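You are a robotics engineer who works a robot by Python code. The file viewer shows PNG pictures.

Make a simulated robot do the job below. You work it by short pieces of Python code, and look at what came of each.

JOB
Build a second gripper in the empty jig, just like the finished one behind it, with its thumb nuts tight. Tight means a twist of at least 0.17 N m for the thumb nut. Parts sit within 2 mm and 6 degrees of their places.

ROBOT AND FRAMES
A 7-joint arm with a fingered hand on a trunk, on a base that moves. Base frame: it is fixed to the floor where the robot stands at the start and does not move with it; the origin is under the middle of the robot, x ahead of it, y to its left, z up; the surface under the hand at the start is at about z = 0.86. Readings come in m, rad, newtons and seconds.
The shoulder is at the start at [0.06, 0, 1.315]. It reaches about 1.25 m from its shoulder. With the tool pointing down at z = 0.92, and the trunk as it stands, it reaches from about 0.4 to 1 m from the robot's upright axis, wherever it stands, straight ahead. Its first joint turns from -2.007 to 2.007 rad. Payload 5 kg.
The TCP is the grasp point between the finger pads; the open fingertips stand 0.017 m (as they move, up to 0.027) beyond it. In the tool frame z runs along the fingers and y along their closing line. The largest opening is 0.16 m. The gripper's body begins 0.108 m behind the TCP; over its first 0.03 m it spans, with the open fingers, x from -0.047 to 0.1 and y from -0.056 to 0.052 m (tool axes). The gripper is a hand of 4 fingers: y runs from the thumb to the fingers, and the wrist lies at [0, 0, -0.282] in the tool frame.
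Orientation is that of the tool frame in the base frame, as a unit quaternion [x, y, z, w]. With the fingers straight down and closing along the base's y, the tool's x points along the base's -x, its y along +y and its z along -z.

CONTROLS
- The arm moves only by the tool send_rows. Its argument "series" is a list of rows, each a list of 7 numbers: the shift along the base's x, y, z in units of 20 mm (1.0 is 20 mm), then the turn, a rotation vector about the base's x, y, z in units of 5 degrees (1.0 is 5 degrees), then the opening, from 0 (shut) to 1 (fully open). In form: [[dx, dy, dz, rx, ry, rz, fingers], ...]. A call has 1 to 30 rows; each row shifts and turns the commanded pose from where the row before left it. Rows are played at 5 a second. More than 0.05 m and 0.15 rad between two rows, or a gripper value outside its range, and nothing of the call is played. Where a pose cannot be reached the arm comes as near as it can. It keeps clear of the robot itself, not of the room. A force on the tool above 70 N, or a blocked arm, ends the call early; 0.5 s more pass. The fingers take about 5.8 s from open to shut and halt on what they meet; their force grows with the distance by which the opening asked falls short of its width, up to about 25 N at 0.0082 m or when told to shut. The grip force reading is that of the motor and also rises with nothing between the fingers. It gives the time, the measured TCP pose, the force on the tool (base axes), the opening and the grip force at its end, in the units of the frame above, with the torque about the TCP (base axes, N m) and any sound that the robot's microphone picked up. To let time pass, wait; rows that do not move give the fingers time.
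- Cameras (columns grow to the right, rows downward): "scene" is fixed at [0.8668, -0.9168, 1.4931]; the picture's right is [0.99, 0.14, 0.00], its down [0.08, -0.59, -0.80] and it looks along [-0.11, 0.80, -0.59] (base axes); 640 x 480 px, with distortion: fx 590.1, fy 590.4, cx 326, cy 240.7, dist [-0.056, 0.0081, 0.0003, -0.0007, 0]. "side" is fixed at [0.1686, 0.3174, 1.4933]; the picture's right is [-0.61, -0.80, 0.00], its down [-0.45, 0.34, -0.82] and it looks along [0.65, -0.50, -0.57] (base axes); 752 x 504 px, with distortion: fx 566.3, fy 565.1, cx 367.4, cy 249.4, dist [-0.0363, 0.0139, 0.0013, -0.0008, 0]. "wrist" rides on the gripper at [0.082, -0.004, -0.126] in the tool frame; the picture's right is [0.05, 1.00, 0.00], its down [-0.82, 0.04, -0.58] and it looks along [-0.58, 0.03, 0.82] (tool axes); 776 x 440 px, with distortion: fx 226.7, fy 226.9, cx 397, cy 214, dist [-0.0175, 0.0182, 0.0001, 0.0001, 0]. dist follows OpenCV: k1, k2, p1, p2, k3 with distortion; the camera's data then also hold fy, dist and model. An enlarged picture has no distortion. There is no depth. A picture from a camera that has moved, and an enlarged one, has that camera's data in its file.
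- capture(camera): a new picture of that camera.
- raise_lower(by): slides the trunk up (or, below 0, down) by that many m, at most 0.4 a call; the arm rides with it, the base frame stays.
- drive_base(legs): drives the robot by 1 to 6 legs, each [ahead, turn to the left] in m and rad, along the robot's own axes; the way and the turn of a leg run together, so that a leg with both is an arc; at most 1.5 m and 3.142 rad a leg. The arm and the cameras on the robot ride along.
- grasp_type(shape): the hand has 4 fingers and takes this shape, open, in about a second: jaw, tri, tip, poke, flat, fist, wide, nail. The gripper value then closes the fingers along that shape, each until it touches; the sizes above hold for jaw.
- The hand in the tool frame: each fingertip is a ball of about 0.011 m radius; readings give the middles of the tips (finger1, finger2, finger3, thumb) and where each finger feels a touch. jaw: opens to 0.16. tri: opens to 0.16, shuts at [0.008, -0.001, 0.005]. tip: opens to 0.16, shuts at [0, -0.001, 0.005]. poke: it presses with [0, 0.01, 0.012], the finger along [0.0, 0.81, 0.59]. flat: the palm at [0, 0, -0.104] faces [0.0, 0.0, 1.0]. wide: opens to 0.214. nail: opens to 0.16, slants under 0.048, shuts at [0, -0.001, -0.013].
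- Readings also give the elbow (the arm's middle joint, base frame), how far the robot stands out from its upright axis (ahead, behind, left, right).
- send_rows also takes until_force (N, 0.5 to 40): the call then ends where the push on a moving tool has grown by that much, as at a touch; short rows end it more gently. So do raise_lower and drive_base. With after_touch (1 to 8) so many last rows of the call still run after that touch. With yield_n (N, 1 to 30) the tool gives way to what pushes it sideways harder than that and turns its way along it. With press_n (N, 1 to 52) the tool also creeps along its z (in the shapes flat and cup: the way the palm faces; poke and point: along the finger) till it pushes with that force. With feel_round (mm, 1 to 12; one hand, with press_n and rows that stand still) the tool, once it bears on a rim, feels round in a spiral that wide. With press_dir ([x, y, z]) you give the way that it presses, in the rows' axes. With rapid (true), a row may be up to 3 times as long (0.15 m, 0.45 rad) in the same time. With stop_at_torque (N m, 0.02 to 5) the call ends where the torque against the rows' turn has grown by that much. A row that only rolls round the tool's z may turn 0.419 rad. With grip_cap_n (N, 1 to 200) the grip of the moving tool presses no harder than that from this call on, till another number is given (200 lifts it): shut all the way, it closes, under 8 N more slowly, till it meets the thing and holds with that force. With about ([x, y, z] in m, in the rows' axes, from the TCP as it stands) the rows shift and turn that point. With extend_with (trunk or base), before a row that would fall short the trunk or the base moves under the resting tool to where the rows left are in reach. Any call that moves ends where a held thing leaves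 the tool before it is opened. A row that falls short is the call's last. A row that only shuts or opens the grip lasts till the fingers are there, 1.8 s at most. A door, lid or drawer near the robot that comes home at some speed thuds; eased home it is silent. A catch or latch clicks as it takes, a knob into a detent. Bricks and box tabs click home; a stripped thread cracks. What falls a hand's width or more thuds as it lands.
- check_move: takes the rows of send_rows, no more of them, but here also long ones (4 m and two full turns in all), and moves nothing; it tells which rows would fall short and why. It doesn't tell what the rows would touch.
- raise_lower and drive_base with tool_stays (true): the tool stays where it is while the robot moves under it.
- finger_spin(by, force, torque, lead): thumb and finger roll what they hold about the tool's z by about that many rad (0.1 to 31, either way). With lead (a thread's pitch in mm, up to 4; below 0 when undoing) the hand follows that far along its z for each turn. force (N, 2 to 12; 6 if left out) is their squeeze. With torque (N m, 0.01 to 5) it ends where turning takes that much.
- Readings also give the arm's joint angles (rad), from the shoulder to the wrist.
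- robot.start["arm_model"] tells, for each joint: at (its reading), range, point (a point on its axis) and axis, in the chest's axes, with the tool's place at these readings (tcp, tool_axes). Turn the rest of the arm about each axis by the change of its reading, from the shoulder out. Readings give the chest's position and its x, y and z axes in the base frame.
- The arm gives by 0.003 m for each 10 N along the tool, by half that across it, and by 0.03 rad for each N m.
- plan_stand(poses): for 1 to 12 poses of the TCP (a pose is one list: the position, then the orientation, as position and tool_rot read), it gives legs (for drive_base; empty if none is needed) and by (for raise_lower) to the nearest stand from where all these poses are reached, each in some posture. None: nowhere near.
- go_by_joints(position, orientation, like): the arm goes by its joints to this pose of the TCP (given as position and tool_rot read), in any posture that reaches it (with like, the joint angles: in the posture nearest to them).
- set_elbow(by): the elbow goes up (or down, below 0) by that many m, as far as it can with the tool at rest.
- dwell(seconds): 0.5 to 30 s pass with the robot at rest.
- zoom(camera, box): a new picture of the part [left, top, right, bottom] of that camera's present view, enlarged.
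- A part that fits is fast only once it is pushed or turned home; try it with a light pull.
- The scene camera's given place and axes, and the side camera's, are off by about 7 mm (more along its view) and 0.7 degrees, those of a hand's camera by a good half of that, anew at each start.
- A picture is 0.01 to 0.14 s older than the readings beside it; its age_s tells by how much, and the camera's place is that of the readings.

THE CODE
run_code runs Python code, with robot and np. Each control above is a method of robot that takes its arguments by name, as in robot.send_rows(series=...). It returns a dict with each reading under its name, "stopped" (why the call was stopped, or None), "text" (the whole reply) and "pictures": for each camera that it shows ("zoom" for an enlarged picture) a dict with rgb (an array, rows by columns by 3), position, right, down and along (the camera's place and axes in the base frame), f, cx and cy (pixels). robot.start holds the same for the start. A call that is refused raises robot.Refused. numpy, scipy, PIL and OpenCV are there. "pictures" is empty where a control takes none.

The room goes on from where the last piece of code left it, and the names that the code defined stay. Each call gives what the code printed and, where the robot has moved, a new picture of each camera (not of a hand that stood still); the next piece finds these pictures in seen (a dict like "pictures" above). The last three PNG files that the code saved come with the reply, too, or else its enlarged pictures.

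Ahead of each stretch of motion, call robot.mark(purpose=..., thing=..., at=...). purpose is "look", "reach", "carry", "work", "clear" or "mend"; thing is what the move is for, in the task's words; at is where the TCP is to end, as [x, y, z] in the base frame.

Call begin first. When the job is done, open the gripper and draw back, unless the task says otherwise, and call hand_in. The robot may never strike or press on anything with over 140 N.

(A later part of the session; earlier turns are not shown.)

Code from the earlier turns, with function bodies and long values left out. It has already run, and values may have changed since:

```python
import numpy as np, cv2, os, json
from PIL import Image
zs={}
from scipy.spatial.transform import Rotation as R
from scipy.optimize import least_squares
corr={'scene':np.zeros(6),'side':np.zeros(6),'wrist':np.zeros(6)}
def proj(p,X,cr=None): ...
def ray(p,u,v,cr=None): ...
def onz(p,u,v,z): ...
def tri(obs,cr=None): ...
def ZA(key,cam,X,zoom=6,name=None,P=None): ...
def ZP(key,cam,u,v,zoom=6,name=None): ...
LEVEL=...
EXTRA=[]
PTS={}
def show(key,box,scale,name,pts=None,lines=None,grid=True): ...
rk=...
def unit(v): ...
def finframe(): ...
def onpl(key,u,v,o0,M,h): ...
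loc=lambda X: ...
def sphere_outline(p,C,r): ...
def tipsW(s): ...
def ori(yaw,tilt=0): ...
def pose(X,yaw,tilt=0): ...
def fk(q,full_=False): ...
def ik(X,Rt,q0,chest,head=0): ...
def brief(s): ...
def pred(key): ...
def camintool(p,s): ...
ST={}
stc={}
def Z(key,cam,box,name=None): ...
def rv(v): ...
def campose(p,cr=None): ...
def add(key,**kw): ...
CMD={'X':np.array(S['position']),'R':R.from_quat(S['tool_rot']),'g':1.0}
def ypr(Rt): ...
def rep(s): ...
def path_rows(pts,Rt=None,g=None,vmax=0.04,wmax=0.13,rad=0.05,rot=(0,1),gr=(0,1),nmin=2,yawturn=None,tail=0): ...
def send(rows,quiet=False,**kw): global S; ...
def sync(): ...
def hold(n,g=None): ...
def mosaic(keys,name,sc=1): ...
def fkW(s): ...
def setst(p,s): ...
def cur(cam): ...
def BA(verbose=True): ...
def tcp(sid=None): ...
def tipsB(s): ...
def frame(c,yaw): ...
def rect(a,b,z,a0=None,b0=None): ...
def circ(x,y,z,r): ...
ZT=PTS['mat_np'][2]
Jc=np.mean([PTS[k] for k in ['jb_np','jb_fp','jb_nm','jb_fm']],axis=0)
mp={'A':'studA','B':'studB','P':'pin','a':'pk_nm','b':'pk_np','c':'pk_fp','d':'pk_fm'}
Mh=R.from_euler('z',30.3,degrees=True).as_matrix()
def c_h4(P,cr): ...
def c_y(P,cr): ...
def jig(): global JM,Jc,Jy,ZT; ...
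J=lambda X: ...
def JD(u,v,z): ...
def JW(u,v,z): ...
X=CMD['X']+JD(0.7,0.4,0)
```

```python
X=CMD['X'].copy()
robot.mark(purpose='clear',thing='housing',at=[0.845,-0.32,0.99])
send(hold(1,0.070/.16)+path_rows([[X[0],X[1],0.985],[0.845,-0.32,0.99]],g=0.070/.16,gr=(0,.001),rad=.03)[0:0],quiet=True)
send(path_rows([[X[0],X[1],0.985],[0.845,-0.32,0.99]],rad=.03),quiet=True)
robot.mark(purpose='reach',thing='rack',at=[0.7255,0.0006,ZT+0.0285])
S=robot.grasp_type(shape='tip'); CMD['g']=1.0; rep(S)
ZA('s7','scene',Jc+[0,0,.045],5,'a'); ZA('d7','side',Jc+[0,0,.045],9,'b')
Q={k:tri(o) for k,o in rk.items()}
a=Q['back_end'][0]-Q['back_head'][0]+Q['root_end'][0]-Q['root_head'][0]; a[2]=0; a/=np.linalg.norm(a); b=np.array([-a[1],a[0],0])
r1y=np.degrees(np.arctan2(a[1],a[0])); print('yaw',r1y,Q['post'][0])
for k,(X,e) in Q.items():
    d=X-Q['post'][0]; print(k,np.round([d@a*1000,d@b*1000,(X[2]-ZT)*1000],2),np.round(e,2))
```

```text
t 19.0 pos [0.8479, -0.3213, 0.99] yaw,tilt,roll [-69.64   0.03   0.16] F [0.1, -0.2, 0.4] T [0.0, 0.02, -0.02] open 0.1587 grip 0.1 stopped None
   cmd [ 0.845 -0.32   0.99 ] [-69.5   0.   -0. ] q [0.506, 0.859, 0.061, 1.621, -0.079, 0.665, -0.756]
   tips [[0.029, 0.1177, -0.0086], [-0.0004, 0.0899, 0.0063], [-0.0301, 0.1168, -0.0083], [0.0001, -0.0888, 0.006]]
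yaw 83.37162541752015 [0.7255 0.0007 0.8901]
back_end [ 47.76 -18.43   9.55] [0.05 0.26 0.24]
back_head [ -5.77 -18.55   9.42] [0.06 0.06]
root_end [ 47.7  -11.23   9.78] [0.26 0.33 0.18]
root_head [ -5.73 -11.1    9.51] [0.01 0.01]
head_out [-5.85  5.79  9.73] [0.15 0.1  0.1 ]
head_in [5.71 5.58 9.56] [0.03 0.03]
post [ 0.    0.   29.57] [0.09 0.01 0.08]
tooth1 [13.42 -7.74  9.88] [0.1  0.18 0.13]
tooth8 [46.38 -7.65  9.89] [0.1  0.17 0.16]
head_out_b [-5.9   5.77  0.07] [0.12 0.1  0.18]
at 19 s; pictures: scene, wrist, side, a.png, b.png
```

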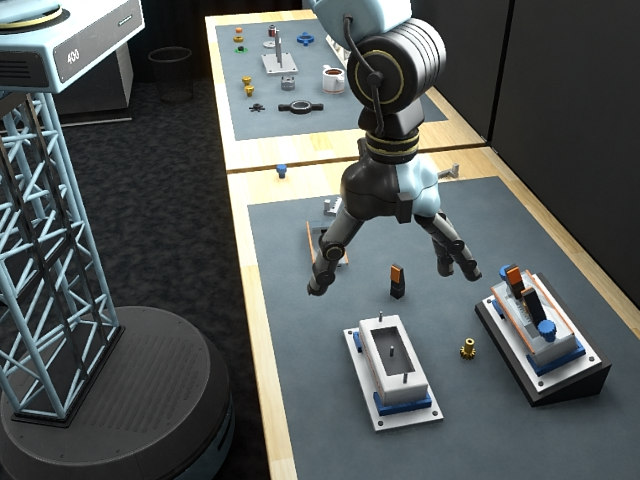

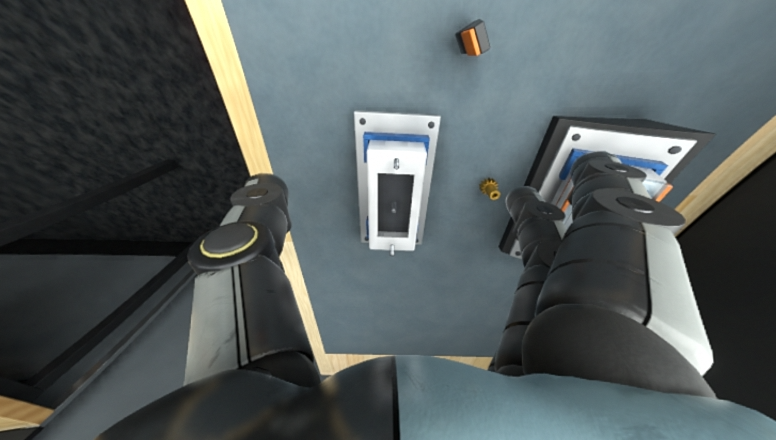

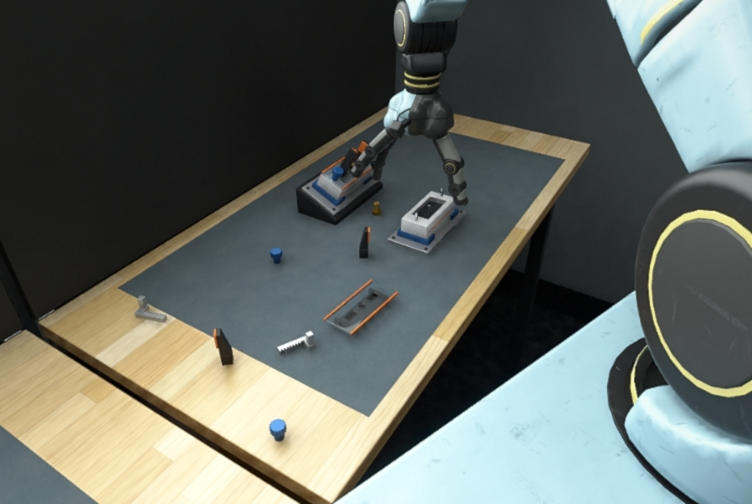

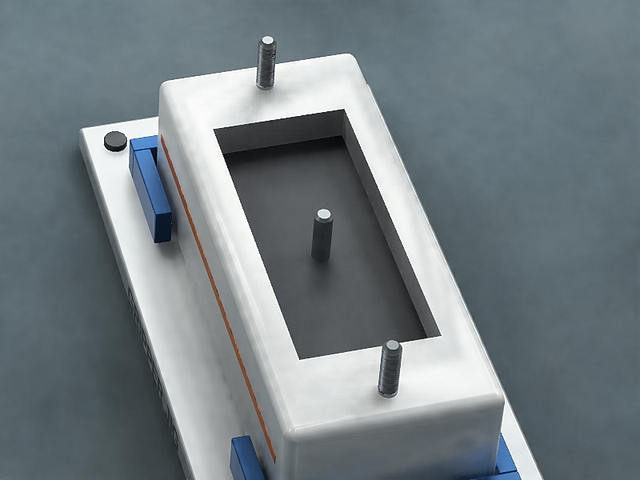

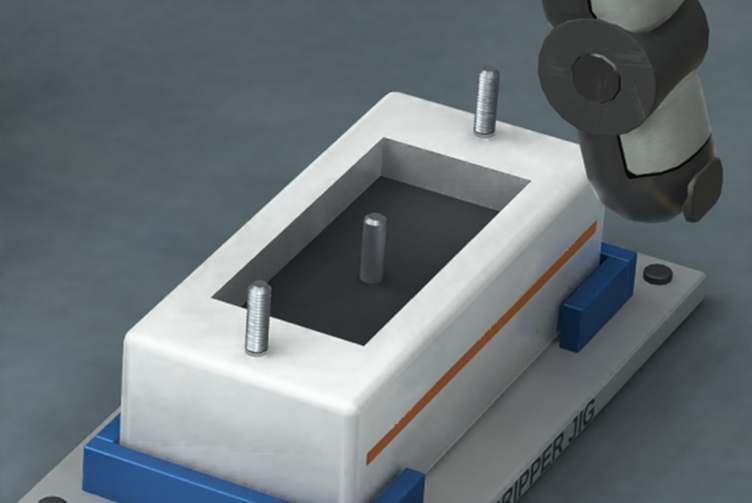

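```python
S7=S
ZP('w7_h','wrist',396,187,2.9,'a'); ZP('w7_p','wrist',490,188,10,'b'); ZP('w7_f2','wrist',473,40,7,'c')
for k in ['w7_h','w7_p','w7_f2']: pred(k)
```

```text
w7_h {'jb_np': (291.5, 31.8), 'jb_fp': (490.8, 42.4), 'jb_nm': (303.5, 372.0), 'pinion': (674.1, 246.6), 'fb_nm': (741.6, 414.9), 'jb_fm': (446.9, 377.4), 'h5A': (390.9, 200.2), 'h5P': (382.2, 329.3), 'h5a': (328.6, 213.1), 'h5b': (446.5, 217.7), 'h5c': (425.8, 407.0), 'h5d': (329.3, 404.1)}
w7_p {'pinion': (436.5, 298.5)}
w7_f2 {'f2_top': (456.0, 209.0)}
at 19 s; pictures: a.png, b.png, c.png
```

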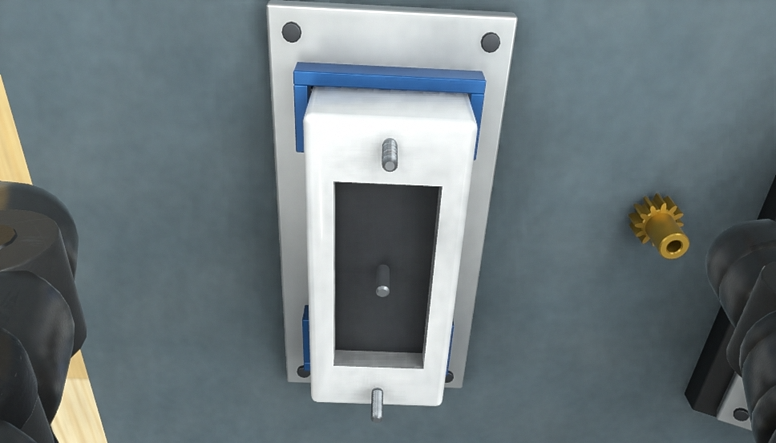

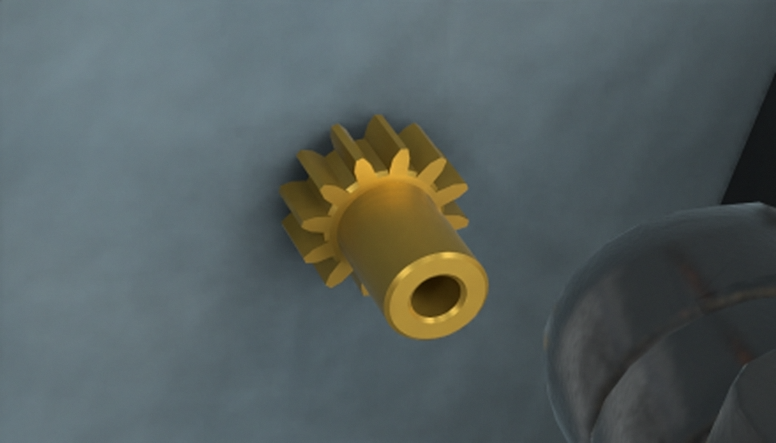

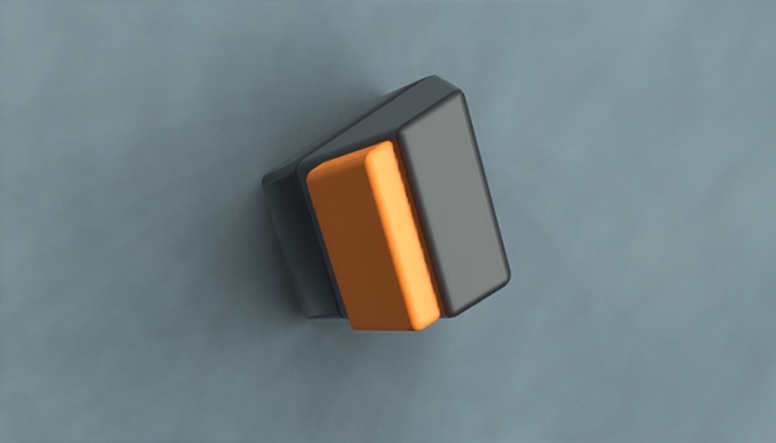

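```python
add('w7_h',jb_np=(291.5,32),jb_fp=(490.5,42.5),HA=(389.5,165),HB=(376.5,416),HP=(382.5,291.5),Ha=(334,182.3),Hb=(441.5,186.5),Hc=(424,367.7),Hd=(334,365)); add('w7_p',pinion=(436,296.5)); add('w7_f2',f2_top=(454.5,205)); zs['w7_p']['sig']=1.5; zs['w7_f2']['sig']=2
add('s7',HA=(267.5,40),HB=(392.5,344.5),HP=(323.5,213.5),Ha=(213.5,128.5),Hb=(344,109),Hc=(442,336),Hd=(300,359))
add('d7',HA=(259.5,284),HB=(488.5,69.5),HP=(375.5,216.5),Ha=(363.5,346),Hb=(210,298),Hc=(383.5,137),Hd=(532,180.5))
LEVEL+= [['HA','HB'],['Ha','Hb','Hc','Hd']]
BA(False); jig()
for k in 'ABPabcd': print(k,J(PTS['H'+k]))
print('floor',J(tri({'d7':(382,175),'w7_h':(422,353)})[0]))
P1=tri(rk['post'])[0]; G=np.array([P1[0],P1[1],ZT+.0285])
rows=path_rows([[G[0]+.01,G[1]-.03,0.985],G+[0,0,.03]],ori(r1y-180),g=0.028/.16,gr=(0,.95),tail=1)
print(len(rows),robot.check_move(series=rows)['text'])
send(rows); S8=S
ZA('w8','wrist',P1+[0,.01,-.01],3.5,'a')
```

```text
scene [-2.5  8.8 -4.6] [-0.02 -0.64  0.06] sd [1.4 2.5 2.3] [0.05 0.09 0.07]
side [-0.5 -1.3 -0.4] [-0.59  0.26  0.25] sd [1.6 2.4 2.1] [0.05 0.09 0.07]
wrist [-0.9  2.5  0.5] [-0.   -0.02  0.35] sd [0.3 1.7 2.4] [0.06 0.08 0.09]
0.0 [-0.7 -0.2  0. ] [ 0.02 -0.03 -0.02] sd [0.5 0.4 0.4] [0.05 0.06 0.04]
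1.4 [ 1.2  0.3 -0.4] [ 0.03 -0.03 -0.07] sd [0.4 0.4 0.4] [0.05 0.06 0.04]
4.8 [-0.8  0.1 -0.3] [-0.09  0.04  0.11] sd [0.5 0.5 0.4] [0.06 0.06 0.05]
7.8 [ 0.3 -0.1  0.2] [ 0. -0. -0.] sd [0.5 0.5 0.5] [0.07 0.07 0.07]
12.3 [ 0.1 -0.2  0.3] [ 0.01 -0.01  0.02] sd [0.5 0.5 0.4] [0.06 0.06 0.05]
19.0 [-0.   0.1  0.2] [-0.01 -0.01 -0.04] sd [0.4 0.5 0.4] [0.07 0.06 0.05]
studB [0.9614 0.0714 0.9176] sd [0.9 0.6 2.9] {'h_w': 2.3}
jig [ 0.8672 -0.3786  0.8606] 110.22356423837884
A [56.   -0.65 65.1 ]
B [-55.72  -0.62  64.97]
P [-0.01 -0.53 53.88]
a [41.73 18.16 48.28]
b [ 41.77 -19.53  48.18]
c [-42.15 -19.61  48.18]
d [-42.07  18.3   48.31]
floor [-42.75 -19.42  37.71]
24 every row is in reach
fingertips at the last pose, as now bent (base frame): [[0.848, 0.016, 0.926], [0.818, -0.011, 0.912], [0.841, -0.044, 0.926], [0.64, 0.01, 0.912]]
t 24.3 pos [0.7279, 0.0004, 0.9193] yaw,tilt,roll [-96.49  -0.33   0.14] F [0.9, -0.8, 1.0] T [-0.02, -0.03, 0.02] open 0.0281 grip 0.1 stopped None
   cmd [0.7254 0.0006 0.9191] [-96.63   0.    -0.  ] q [-0.044, 0.784, -0.054, 2.131, 0.154, 0.232, -0.028]
   tips [[0.0301, 0.1214, -0.0122], [0.0005, 0.021, 0.0047], [-0.0304, 0.1229, -0.0135], [-0.0003, -0.0253, 0.0033]]
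   | joints allow a turn about the tool's z of: [4.014, -4.189]
at 24 s; pictures: scene, wrist, side, a.png
```

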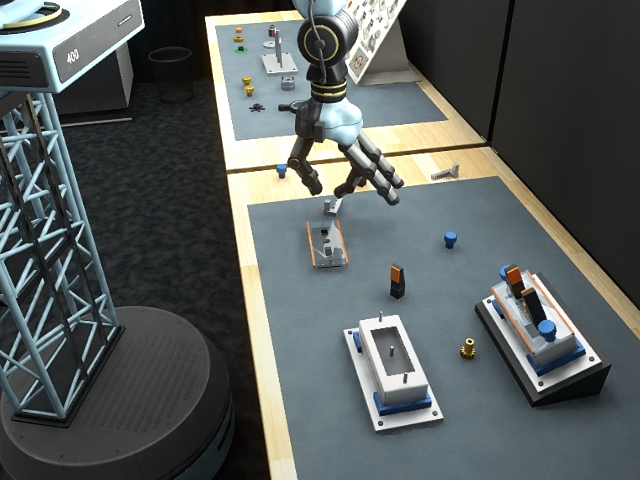

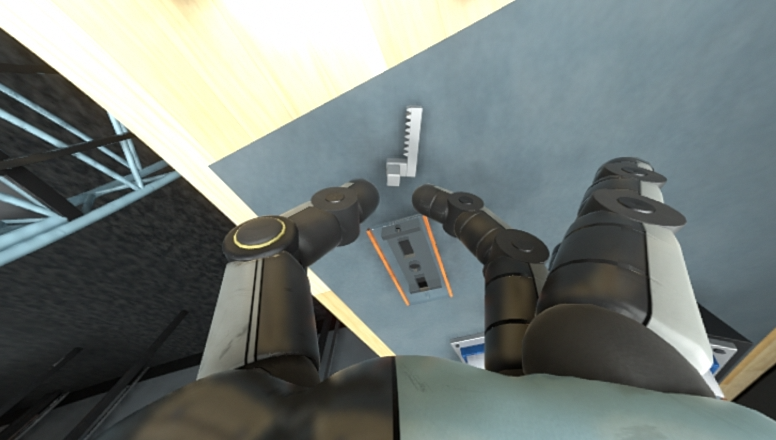

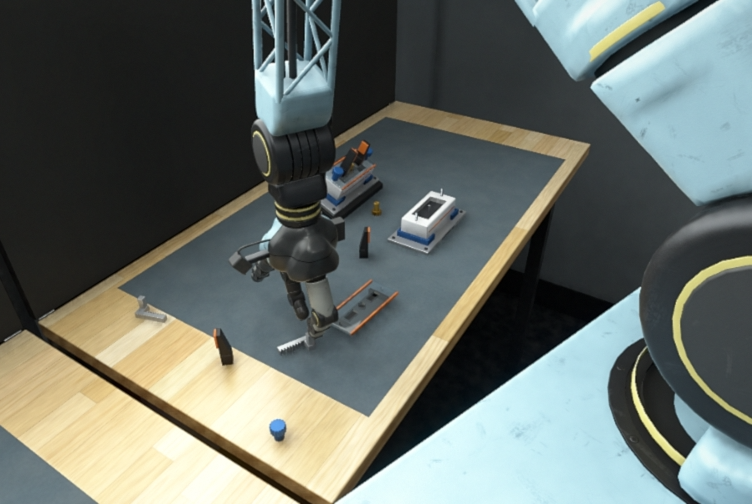

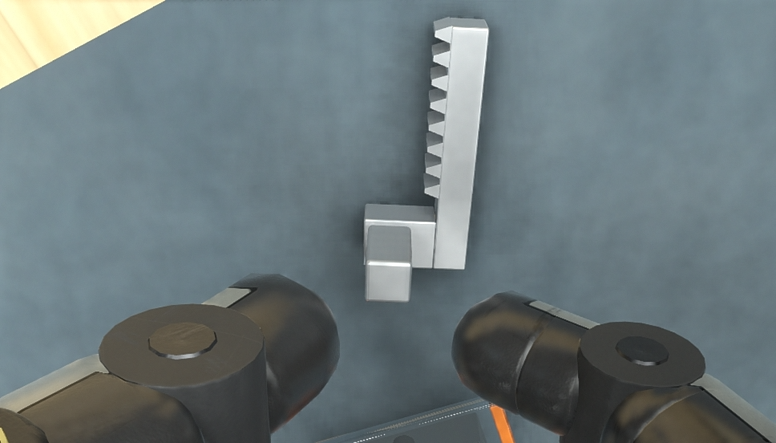

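```python
def intool(X,sid=None):
    P,Rt=tcp(sid); return Rt.inv().apply(np.array(X)-P)
def goto_rel(Xt,Rt=None,sid=None):
    "commanded pose that brings the (camera-consistent) TCP to Xt,Rt"
    P,Rc=tcp(sid); return CMD['X']+(np.array(Xt)-P), (Rt*Rc.inv()*CMD['R'] if Rt is not None else CMD['R'])
Pp=onz('w8',388.5,282.5,ZT+.0297); print(Pp,P1,intool(Pp),tcp()[0],ypr(tcp()[1]))
e=onz('w8',488.5,28,ZT+.0096)-onz('w8',465,269,ZT+.0096); print(np.degrees(np.arctan2(e[1],e[0])))
Rg=ori(r1y-180); G=np.array([Pp[0],Pp[1],ZT+.0275])+Rg.apply([0,.001,0])
Xc,Rc=goto_rel(G,Rg)
send(path_rows([Xc+[0,0,.015],Xc],Rc,g=0.020/.16,vmax=.012,rad=.005))
send(hold(1,0)+hold(2,0),grip_cap_n=12); S9=S
ZA('w9','wrist',P1+[0,.01,-.01],3,'a')
```

```text
[0.7257 0.0009 0.8903] [0.7254 0.0006 0.8901] [ 0.0009 -0.003   0.0279] [ 0.7287 -0.0002  0.9182] [-96.56  -0.28   0.13]
83.79606720972178
t 25.8 pos [0.7269, 0.0012, 0.8894] yaw,tilt,roll [-96.49   0.41  -0.06] F [0.7, 0.7, 0.6] T [-0.03, -0.01, 0.01] open 0.019 grip 0.1 stopped None
   cmd [0.7235 0.0016 0.889 ] [-96.7    0.28  -0.13] q [-0.019, 0.841, -0.028, 2.122, 0.157, 0.178, -0.037]
   tips [[0.0302, 0.12, -0.0107], [0.0003, 0.0154, 0.0045], [-0.0303, 0.1221, -0.0133], [-0.0004, -0.0205, 0.0029]]
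   | joints allow a turn about the tool's z of: [4.014, -4.189]
t 27.7 pos [0.727, 0.0012, 0.8894] yaw,tilt,roll [-96.49   0.41  -0.06] F [-0.3, -0.6, 0.1] T [-0.03, 0.0, -0.02] open 0.0058 grip 12.4 stopped None
   cmd [0.7235 0.0016 0.889 ] [-96.7    0.28  -0.13] q [-0.019, 0.841, -0.028, 2.122, 0.157, 0.178, -0.037]
   tips [[0.0299, 0.1024, 0.0006], [-0.0001, 0.012, 0.0064], [-0.0298, 0.1042, 0.0003], [-0.0004, -0.0146, 0.0037]]
   | mean force: [0.12, 0.04, 0.6]
   | touch: [-, [-0.0003, 0.004, 0.0064], -, [-0.0003, -0.0057, 0.0043]]
   | joints allow a turn about the tool's z of: [4.014, -4.189]
at 28 s; pictures: scene, wrist, side, a.png
```

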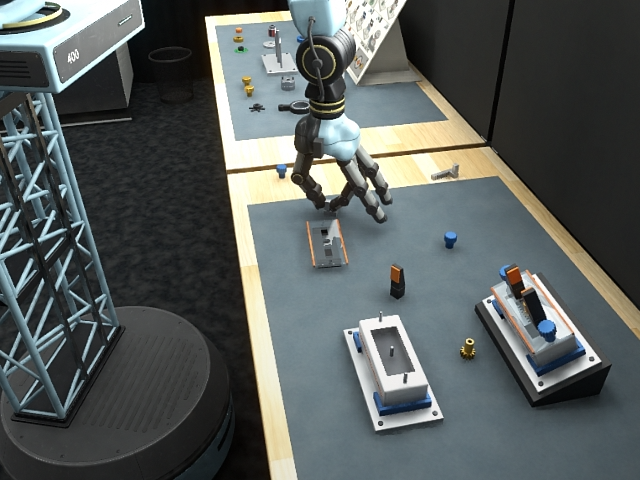

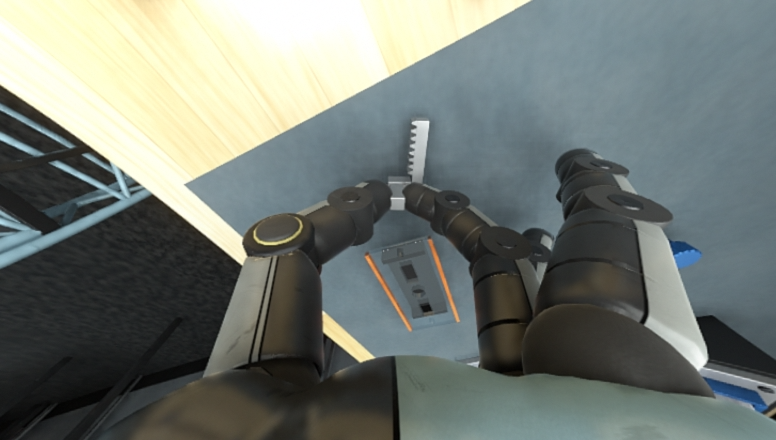

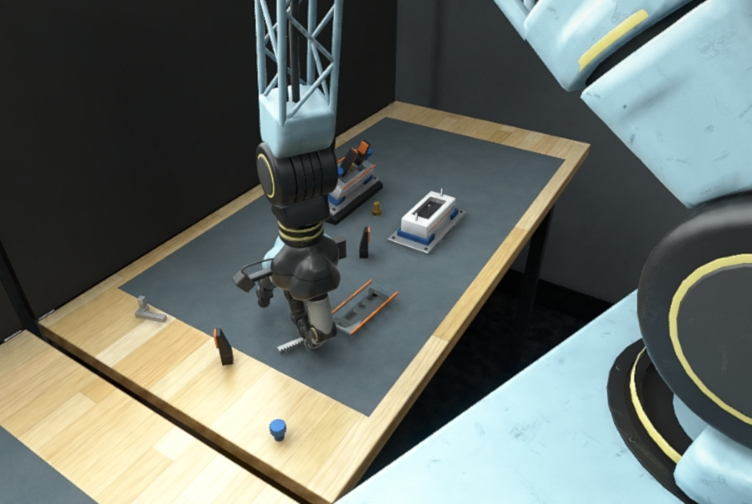

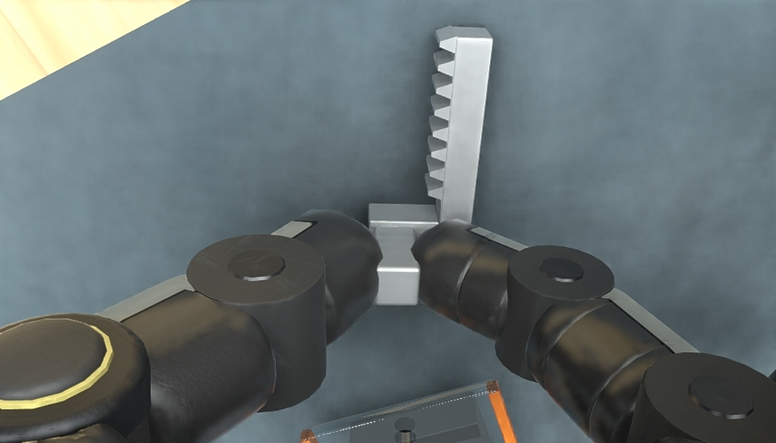

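```python
def housing():
    global Ho,Hyaw,HM
    Ho=np.mean([PTS['H'+k] for k in 'ABPabcd'],axis=0); Ho[2]=np.mean([PTS['H'+k][2] for k in 'abcd'])
    d=PTS['HA']-PTS['HB']+PTS['Ha']-PTS['Hd']+PTS['Hb']-PTS['Hc']; Hyaw=np.degrees(np.arctan2(d[1],d[0])); HM=R.from_euler('z',Hyaw,degrees=True).as_matrix(); print(Ho,Hyaw)
housing()
HD=lambda u,v,z:HM@np.array([u,v,z])/1000
HW=lambda u,v,z:Ho+HD(u,v,z)
Hl=lambda X:np.round((np.array(X)-Ho)@HM*1000,2)
off=np.array(S['position'])-CMD['X']; print(off)
robot.mark(purpose='carry',thing='rack',at=HW(-30,-1,18).tolist())
X=CMD['X'].copy(); T_=HW(-30,0.5,29+9)-off
rows=path_rows([[X[0],X[1],.99],[T_[0],T_[1],.99],T_],ori(Hyaw-180),rot=(.15,.85),rad=.05,tail=2)
print(len(rows),robot.check_move(series=rows)['text'])
send(rows); S10=S
ZA('w10','wrist',HW(-2,0,10),2.4,'a'); ZA('s10','scene',HW(-10,0,12),7,'b'); ZA('d10','side',HW(-10,0,12),12,'c')
```

```text
[ 0.8678 -0.3784  0.9088] 110.20445625908233
[ 0.0035 -0.0004  0.0004]
18 every row is in reach
fingertips at the last pose, as now bent (base frame): [[0.962, -0.345, 0.944], [0.888, -0.404, 0.939], [0.985, -0.4, 0.944], [0.863, -0.413, 0.941]]
t 31.5 pos [0.876, -0.4098, 0.9469] yaw,tilt,roll [-70.21  -0.09  -0.07] F [-0.2, -0.9, -0.8] T [-0.02, 0.01, -0.01] open 0.0057 grip 12.2 stopped None
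   cmd [ 0.8742 -0.4063  0.9464] [-69.8   0.    0. ] q [0.586, 1.021, 0.061, 1.382, -0.08, 0.738, -0.84]
   tips [[0.03, 0.0965, 0.0038], [-0.0001, 0.012, 0.0064], [-0.0299, 0.1032, 0.0012], [-0.0004, -0.0146, 0.0037]]
   | mean force: [0.24, 0.04, -0.85]
   | touch: [-, [0.0004, 0.005, 0.006], -, [0.0005, -0.0057, 0.0044]]
   | joints allow a turn about the tool's z of: [4.538, -2.618]
at 31 s; pictures: scene, wrist, side, a.png, b.png, c.png
```

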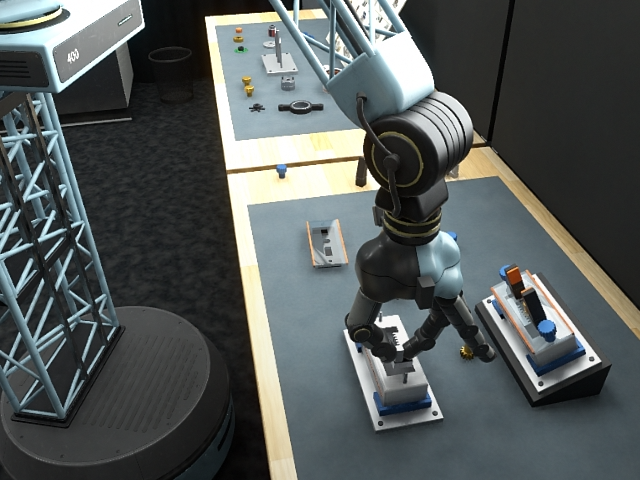

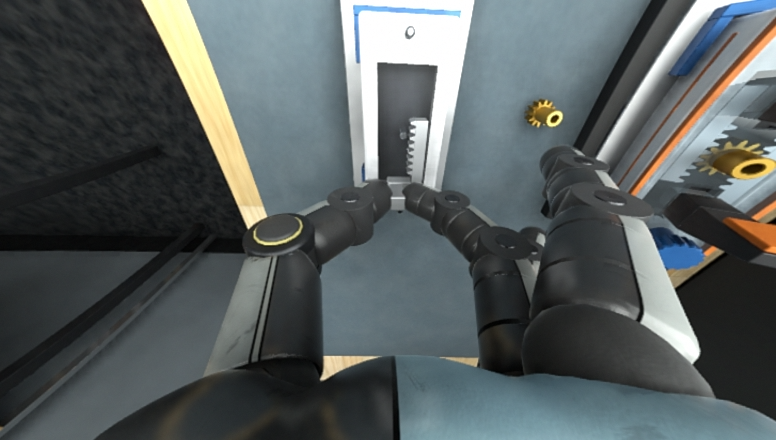

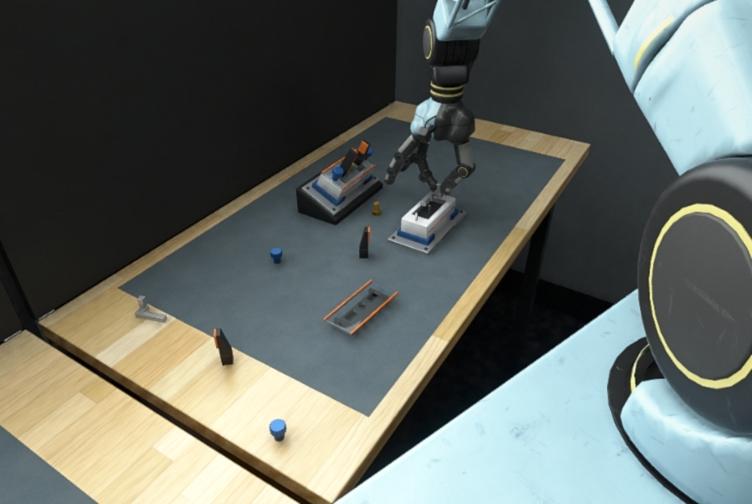

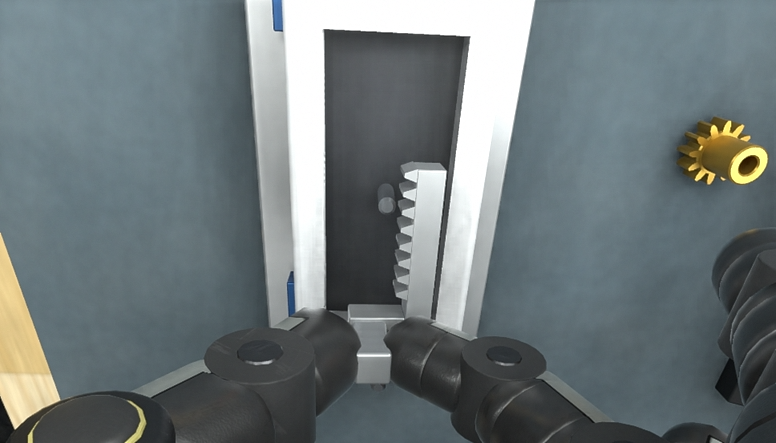

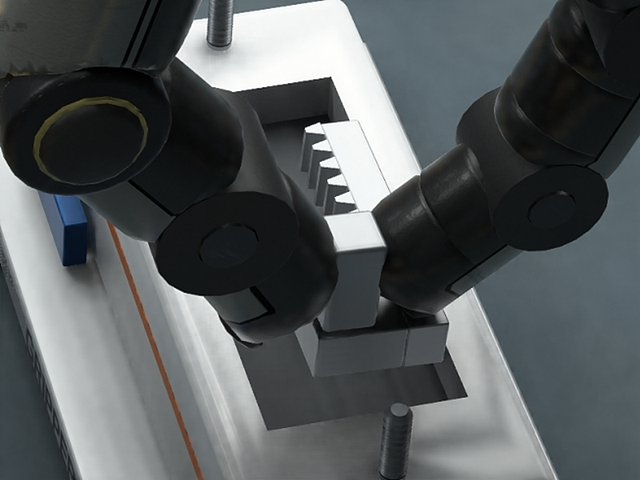

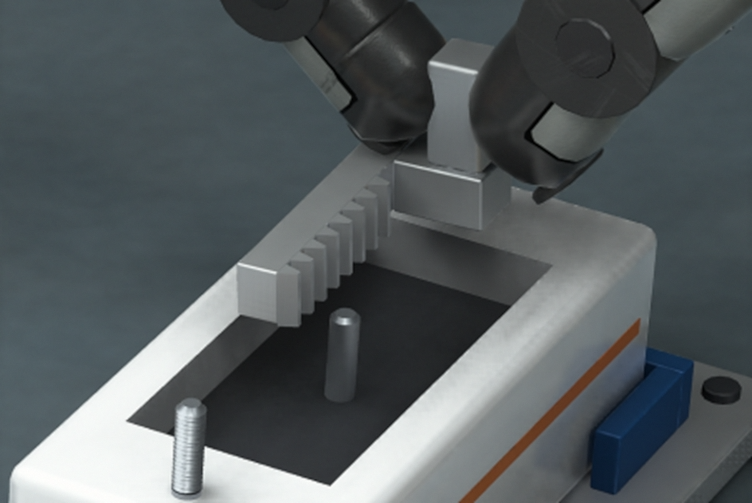

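```python
RK={'be_t':(47.75,-18.5,9.6),'be_b':(47.75,-18.5,0),'re_t':(47.75,-11.2,9.6),'re_b':(47.75,-11.2,0),'bh_t':(-5.85,-18.5,9.6),'bh_b':(-5.85,-18.5,0),'rh_t':(-5.85,-11.15,9.6),'ho_t':(-5.85,5.8,9.6),'ho_b':(-5.85,5.8,0),'hi_t':(5.8,5.8,9.6),'hi_b':(5.8,5.8,0),'hr_t':(5.8,-11.2,9.6),'post':(0,0,29.6)}
def fixst(obs):
    "refine the present wrist station from known landmarks: {key:{name or point:uv}}"
    sid=zs[list(obs)[0]]['st']
    def r(x):
        cr=dict(corr); cr[sid]=x
        return np.concatenate([proj(zs[k],PTS[n],cr)-uv for k,o in obs.items() for n,uv in o.items()]+[x[:3]/.0008*.7,x[3:]/.0012*.7])
    s=least_squares(r,np.zeros(6),x_scale=.001); stc[sid]=s.x; print('station',np.round(s.x[:3]*1000,2),np.round(np.degrees(s.x[3:]),2),'res',np.round(s.fun[:-6],1))
def fitpose(model,obs,yaw0,flat=False):
    k=list(obs)[0]
    def get(x): return Ho+HM@x[:3]/1000,R.from_matrix(HM)*R.from_rotvec(np.radians([x[3],x[4],0]))*R.from_euler('z',x[5],degrees=True)
    def r(x):
        o,Rr=get(x); return np.concatenate([proj(zs[k],o+Rr.apply(np.array(model[n])/1000))-uv for k,ob in obs.items() for n,uv in ob.items()]+[x[3:5]*(100 if flat else .05)])
    s=least_squares(r,np.array([0,0,0,0,0,yaw0],float),loss='soft_l1',f_scale=2); sd=np.sqrt(np.diag(np.linalg.pinv(s.jac.T@s.jac)))
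    print('u,v,z',np.round(s.x[:3],2),'rot u,v',np.round(s.x[3:5],2),'yaw',round(s.x[5],2),'sd',np.round(sd,2),'rms',round(np.sqrt(np.mean(s.fun**2)),2),'max',round(np.abs(s.fun).max(),1)); return get(s.x)
fixst({'w10':{'Ha':(323.5,29.3),'Hb':(470,36.3),'HP':(386.3,207),'pinion':(749,165.5)}})
o,Rr=fitpose(RK,{'s10':dict(be_t=(357,120),re_t=(322,124),bh_t=(449,323),bh_b=(443,361),ho_t=(316,338),ho_b=(312,376)),
 'd10':dict(be_t=(238,265),be_b=(239,313),re_t=(277,272),hi_t=(482,180),hi_b=(479,229),hr_t=(394,162)),
 'w10':dict(be_t=(445.5,170.5),re_t=(418,169.5),hi_t=(348,318),post=(373.5,368.5))},0)
print(Hl(tcp()[0]),ypr(tcp()[1]),intool(o))
print(Hl(tri({'s10':(222,324),'d10':(537,201)})[0]))
```

```text
station [ 0.58 -0.43  0.54] [ 0.01 -0.    0.03] res [-1.2  0.3  0.4  0.4  0.8 -0.5  0.2 -0.1]
u,v,z [-34.83   5.    10.53] rot u,v [3.86 1.93] yaw -0.12 sd [0.09 0.1  0.1  0.36 0.22 0.15] rms 1.1 max 2.9
[-33.26   2.93  37.89] [-70.12  -0.1   -0.  ] [-0.0015 -0.0021  0.0274]
[-29.9   22.53  17.9 ]
at 31 s; pictures: none, as the robot has not moved
```

```python
def objmove(o,o2,rot=(0,0,0)):
    "commanded pose that takes the held point o to o2 and turns by rot (deg, housing axes)"
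    D=R.from_rotvec(HM@np.radians(rot)); P,_=tcp(); Pn=o2+D.apply(P-o); return CMD['X']+Pn-P,D*CMD['R']
Xc,Rc=objmove(o,HW(-30,1.4,-5),(0,-1.7,0.12))
send(path_rows([Xc+[0,0,.011],Xc],Rc,vmax=.005,rad=.004,rot=(0,.45),tail=1),until_force=4); S11=S
ZA('w11','wrist',HW(-2,0,0),2.4,'a'); ZA('s11','scene',HW(-10,0,5),8,'b'); ZA('d11','side',HW(-10,0,5),12,'c')
```

```text
t 33.0 pos [0.8791, -0.4025, 0.9298] yaw,tilt,roll [-69.89   1.59   0.13] F [0.2, 0.3, -0.2] T [-0.02, 0.0, 0.02] open 0.0057 grip 11.5 stopped None
   cmd [ 0.8762 -0.4013  0.9309] [-69.68   1.7   -0.  ] q [0.59, 1.054, 0.075, 1.354, -0.072, 0.759, -0.848]
   tips [[0.03, 0.0965, 0.0038], [-0.0001, 0.012, 0.0064], [-0.0299, 0.1032, 0.0012], [-0.0004, -0.0146, 0.0037]]
   | touch: [-, [-0.0001, 0.0053, 0.0056], -, [0.0001, -0.0057, 0.0037]]
   | joints allow a turn about the tool's z of: [4.538, -2.618]
at 33 s; pictures: scene, wrist, side, a.png, b.png, c.png
```

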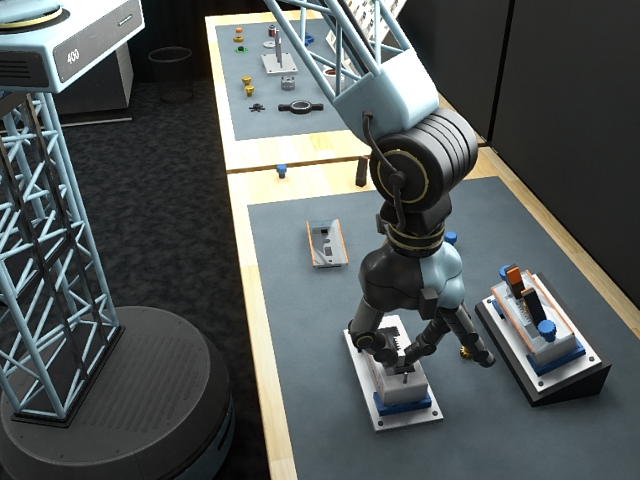

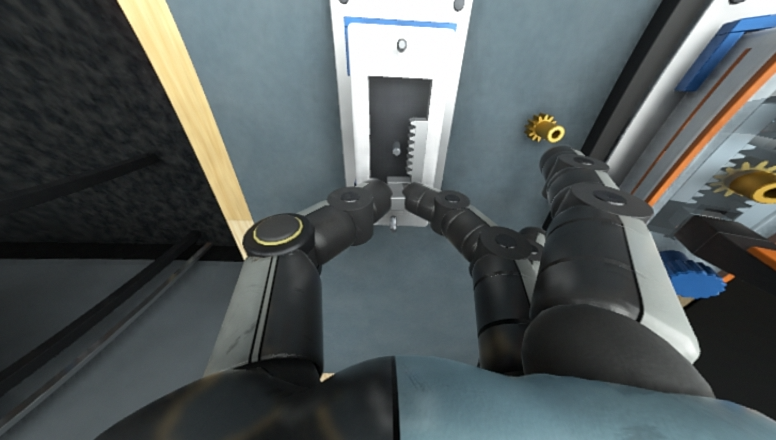

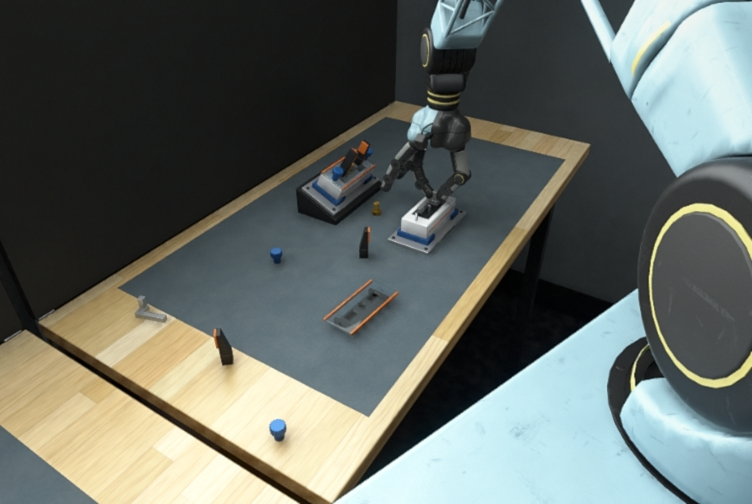

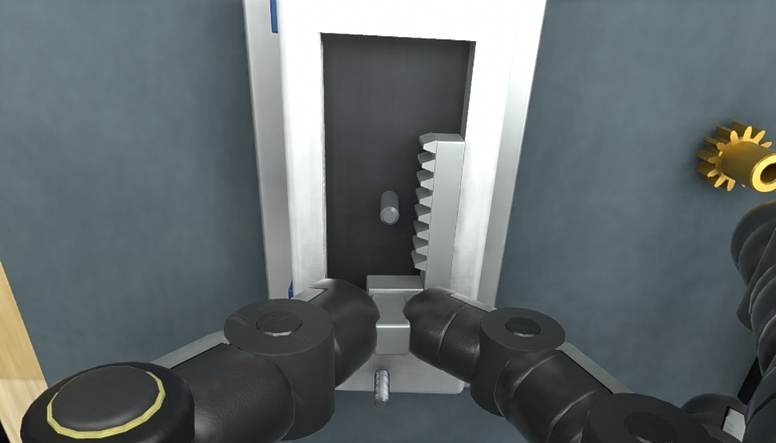

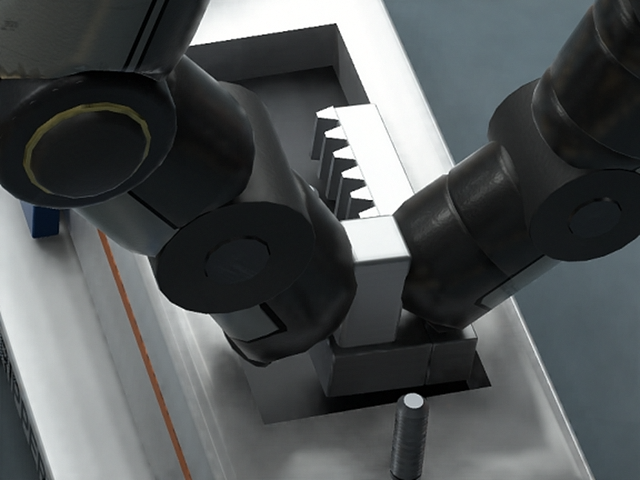

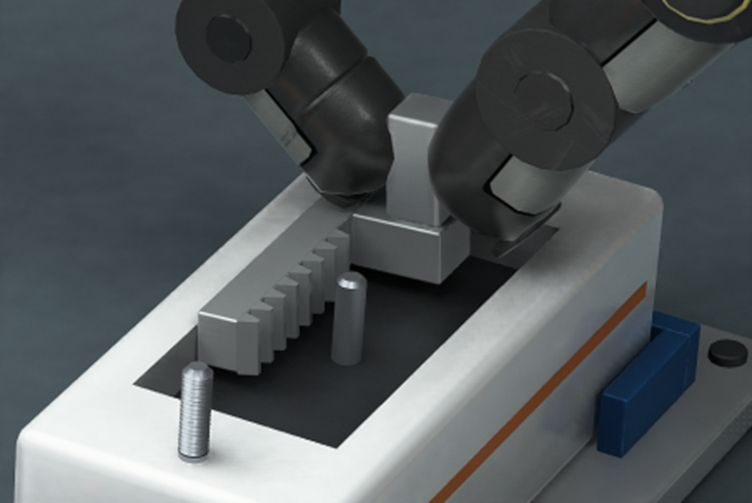

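```python
fixst({'w11':{'Ha':(320.3,32.7),'Hb':(476.3,40.7),'HP':(389.3,215),'HB':(381.5,401.5),'pinion':(770,173.5)}})
o,Rr=fitpose(RK,{'s11':dict(be_t=(374,103),re_t=(334,108),bh_t=(477,337),ho_t=(332,353),ho_b=(328,397),rh_t=(433,343)),
 'd11':dict(be_t=(199,312),be_b=(199,360),re_t=(237,320),hi_t=(442,233),hi_b=(439,284),hr_t=(353,214)),
 'w11':dict(be_t=(464,141),re_t=(436.5,140),hi_t=(366.5,289),post=(392.5,339.5))},0)
print(Hl(tcp()[0]),ypr(tcp()[1]),intool(o))
```

```text
station [-0.3  -0.73  1.7 ] [ 0.02 -0.    0.08] res [-0.8  0.  -0.1  0.3  0.2  0.5  0.2 -0.1  0.5 -0.6]
u,v,z [-28.41   0.34  -5.45] rot u,v [3.68 0.16] yaw 0.24 sd [0.09 0.09 0.1  0.41 0.21 0.13] rms 1.01 max 2.4
[-27.68  -1.87  22.31] [-69.79   1.65   0.17] [-0.0015 -0.0021  0.0277]
at 33 s; pictures: none, as the robot has not moved
```

```python
Xc,Rc=objmove(o,HW(-29.9,0.25,-8.6),(0,0,-0.2))
send(path_rows([Xc+[0,0,.002],Xc],Rc,vmax=.001,rad=.0005,rot=(0,.45),tail=2),until_force=3); S12=S
ZA('w12','wrist',HW(-2,0,0),2.4,'a'); ZA('s12','scene',HW(-10,0,5),8,'b'); ZA('d12','side',HW(-10,0,5),12,'c')
```

```text
t 34.8 pos [0.879, -0.405, 0.9271] yaw,tilt,roll [-69.89   1.65   0.04] F [-0.8, 0.5, -0.5] T [0.0, 0.0, -0.01] open 0.0059 grip 11.7 stopped None
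   cmd [ 0.8768 -0.4027  0.9277] [-69.88   1.7   -0.  ] q [0.592, 1.061, 0.075, 1.349, -0.072, 0.757, -0.85]
   tips [[0.03, 0.0965, 0.0038], [-0.0001, 0.012, 0.0064], [-0.0299, 0.1032, 0.0012], [-0.0004, -0.0146, 0.0037]]
   | mean force: [-0.48, 0.06, 0.18]
   | touch: [-, [-0.0002, 0.0047, 0.0061], -, [-0.0001, -0.0053, 0.0041]]
   | joints allow a turn about the tool's z of: [4.538, -2.618]
at 35 s; pictures: scene, wrist, side, a.png, b.png, c.png
```

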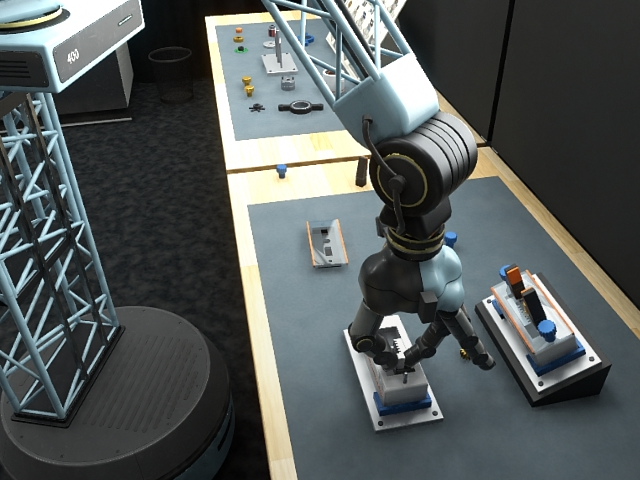

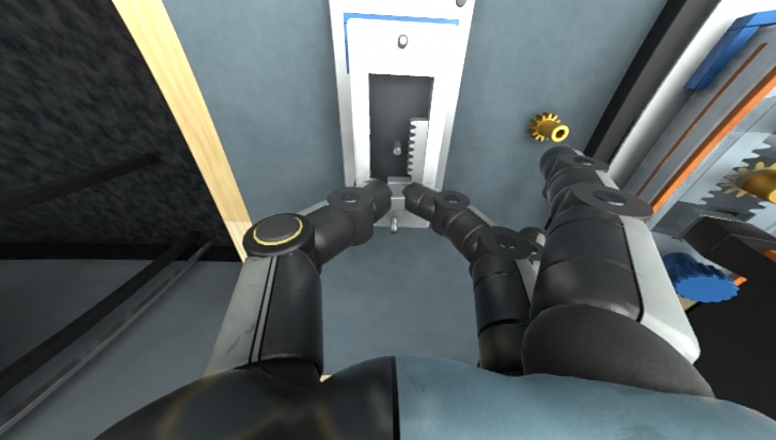

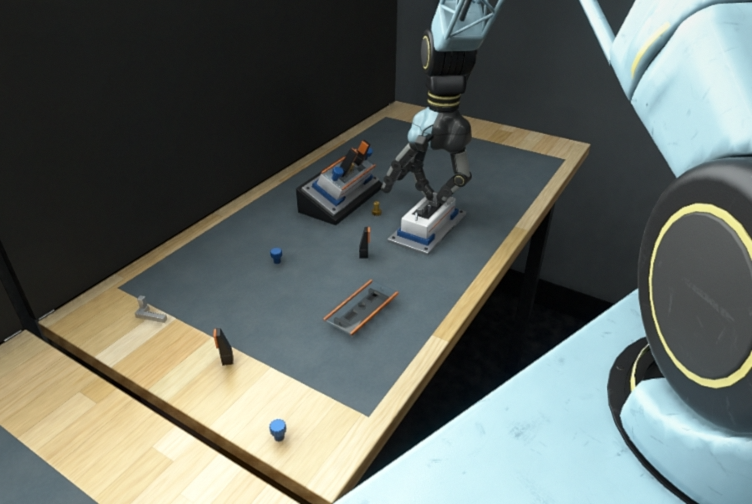

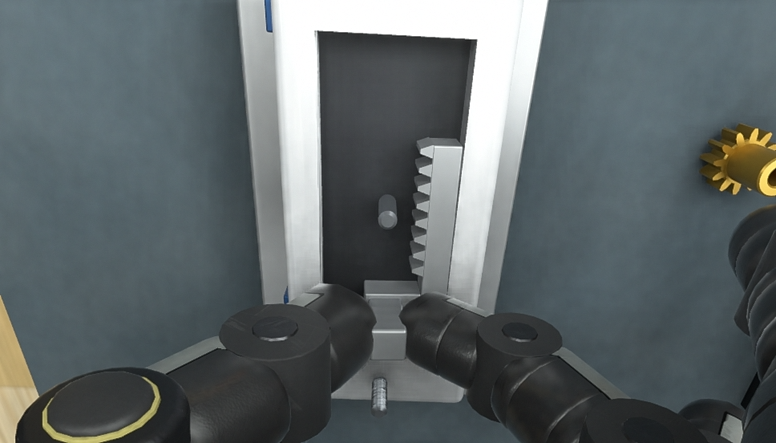

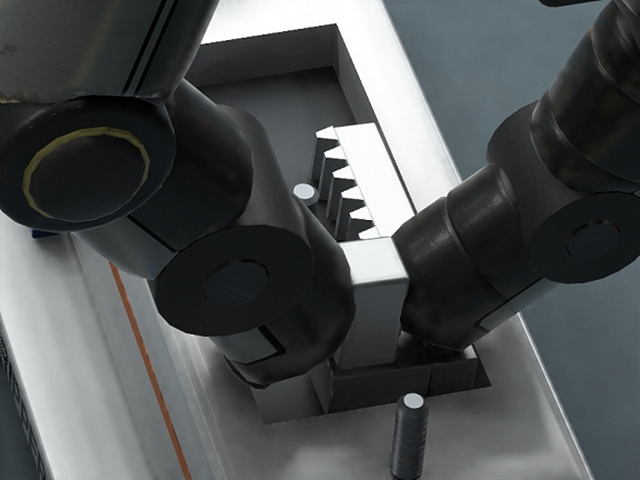

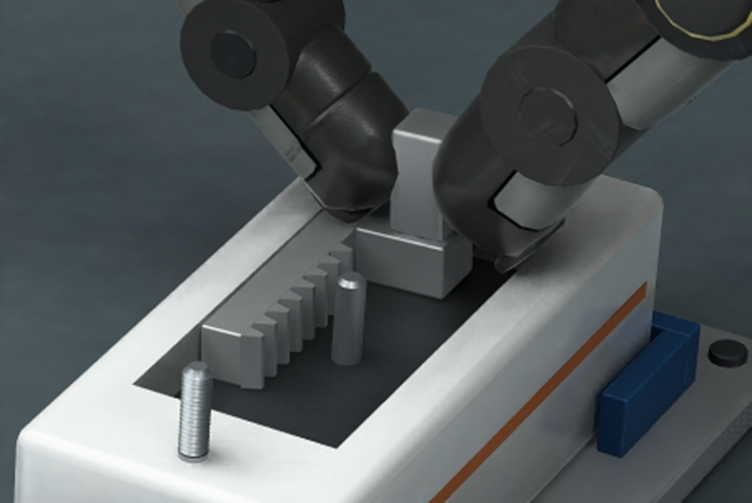

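```python
fixst({'w12':{'Ha':(316,30.3),'Hb':(476.5,39),'HP':(387.5,220.5),'HB':(379.5,411.5)}})
o,Rr=fitpose(RK,{'s12':dict(be_t=(374,123),re_t=(334,128),bh_t=(477,358),ho_t=(332,375),rh_t=(433,364)),
 'd12':dict(be_t=(202,325),be_b=(203,373),re_t=(241,333),hi_t=(444,248),hi_b=(441,299),hr_t=(356,229)),
 'w12':dict(be_t=(461.5,146),re_t=(434,145),hi_t=(364,294),post=(389.5,344.5))},0)
print(Hl(tcp()[0]),ypr(tcp()[1]),intool(o))
```

```text
station [ 0.15 -0.07  0.54] [0.01 0.   0.01] res [-1.1  0.4  0.9  0.1  0.1 -0.4  0.1 -0.1]
u,v,z [-29.64   0.57  -8.98] rot u,v [ 3.77 -0.16] yaw 0.17 sd [0.1  0.11 0.11 0.45 0.23 0.14] rms 0.93 max 1.9
[-29.1   -1.48  18.21] [-69.87   1.62   0.11] [-0.0013 -0.002   0.0272]
at 35 s; pictures: none, as the robot has not moved
```

```python
send(path_rows([CMD['X']+HD(-.25,-.8,-.9)],nmin=2,tail=1),until_force=4)
robot.mark(purpose='clear',thing='rack',at=HW(-30,-1,80).tolist())
send(hold(1,.020/.16)+hold(1,.020/.16)); S13=S
ZA('w13','wrist',HW(-2,0,0),2.4,'a'); ZA('s13','scene',HW(-10,0,5),8,'b'); ZA('d13','side',HW(-10,0,5),12,'c')
```

```text
t 35.8 pos [0.8793, -0.4051, 0.9269] yaw,tilt,roll [-69.89   1.65   0.04] F [-1.9, 0.2, 1.9] T [0.02, 0.02, -0.01] open 0.0059 grip 12.2 stopped None
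   cmd [ 0.8776 -0.4026  0.9268] [-69.88   1.7   -0.  ] q [0.592, 1.063, 0.075, 1.347, -0.072, 0.759, -0.85]
   tips [[0.03, 0.0965, 0.0038], [-0.0001, 0.012, 0.0064], [-0.0299, 0.1032, 0.0012], [-0.0004, -0.0146, 0.0037]]
   | touch: [-, [-0.001, 0.0041, 0.0061], -, [0.0003, -0.0055, 0.0045]]
   | joints allow a turn about the tool's z of: [4.538, -2.618]
t 37.5 pos [0.8793, -0.405, 0.9259] yaw,tilt,roll [-69.89   1.59   0.13] F [-0.4, 0.1, 0.6] T [-0.01, 0.01, 0.05] open 0.0224 grip 12.2 stopped None
   cmd [ 0.8776 -0.4026  0.9268] [-69.88   1.7   -0.  ] q [0.59, 1.063, 0.073, 1.346, -0.073, 0.759, -0.85]
   tips [[0.0299, 0.1192, -0.0114], [-0.0007, 0.0153, 0.0028], [-0.0295, 0.12, -0.0101], [0.0003, -0.0212, 0.0031]]
   | mean force: [-0.62, 0.2, 1.75]
   | touch: [-, -, -, [-0.0076, -0.0222, 0.0176]]
   | joints allow a turn about the tool's z of: [4.538, -2.618]
at 37 s; pictures: scene, wrist, side, a.png, b.png, c.png
```

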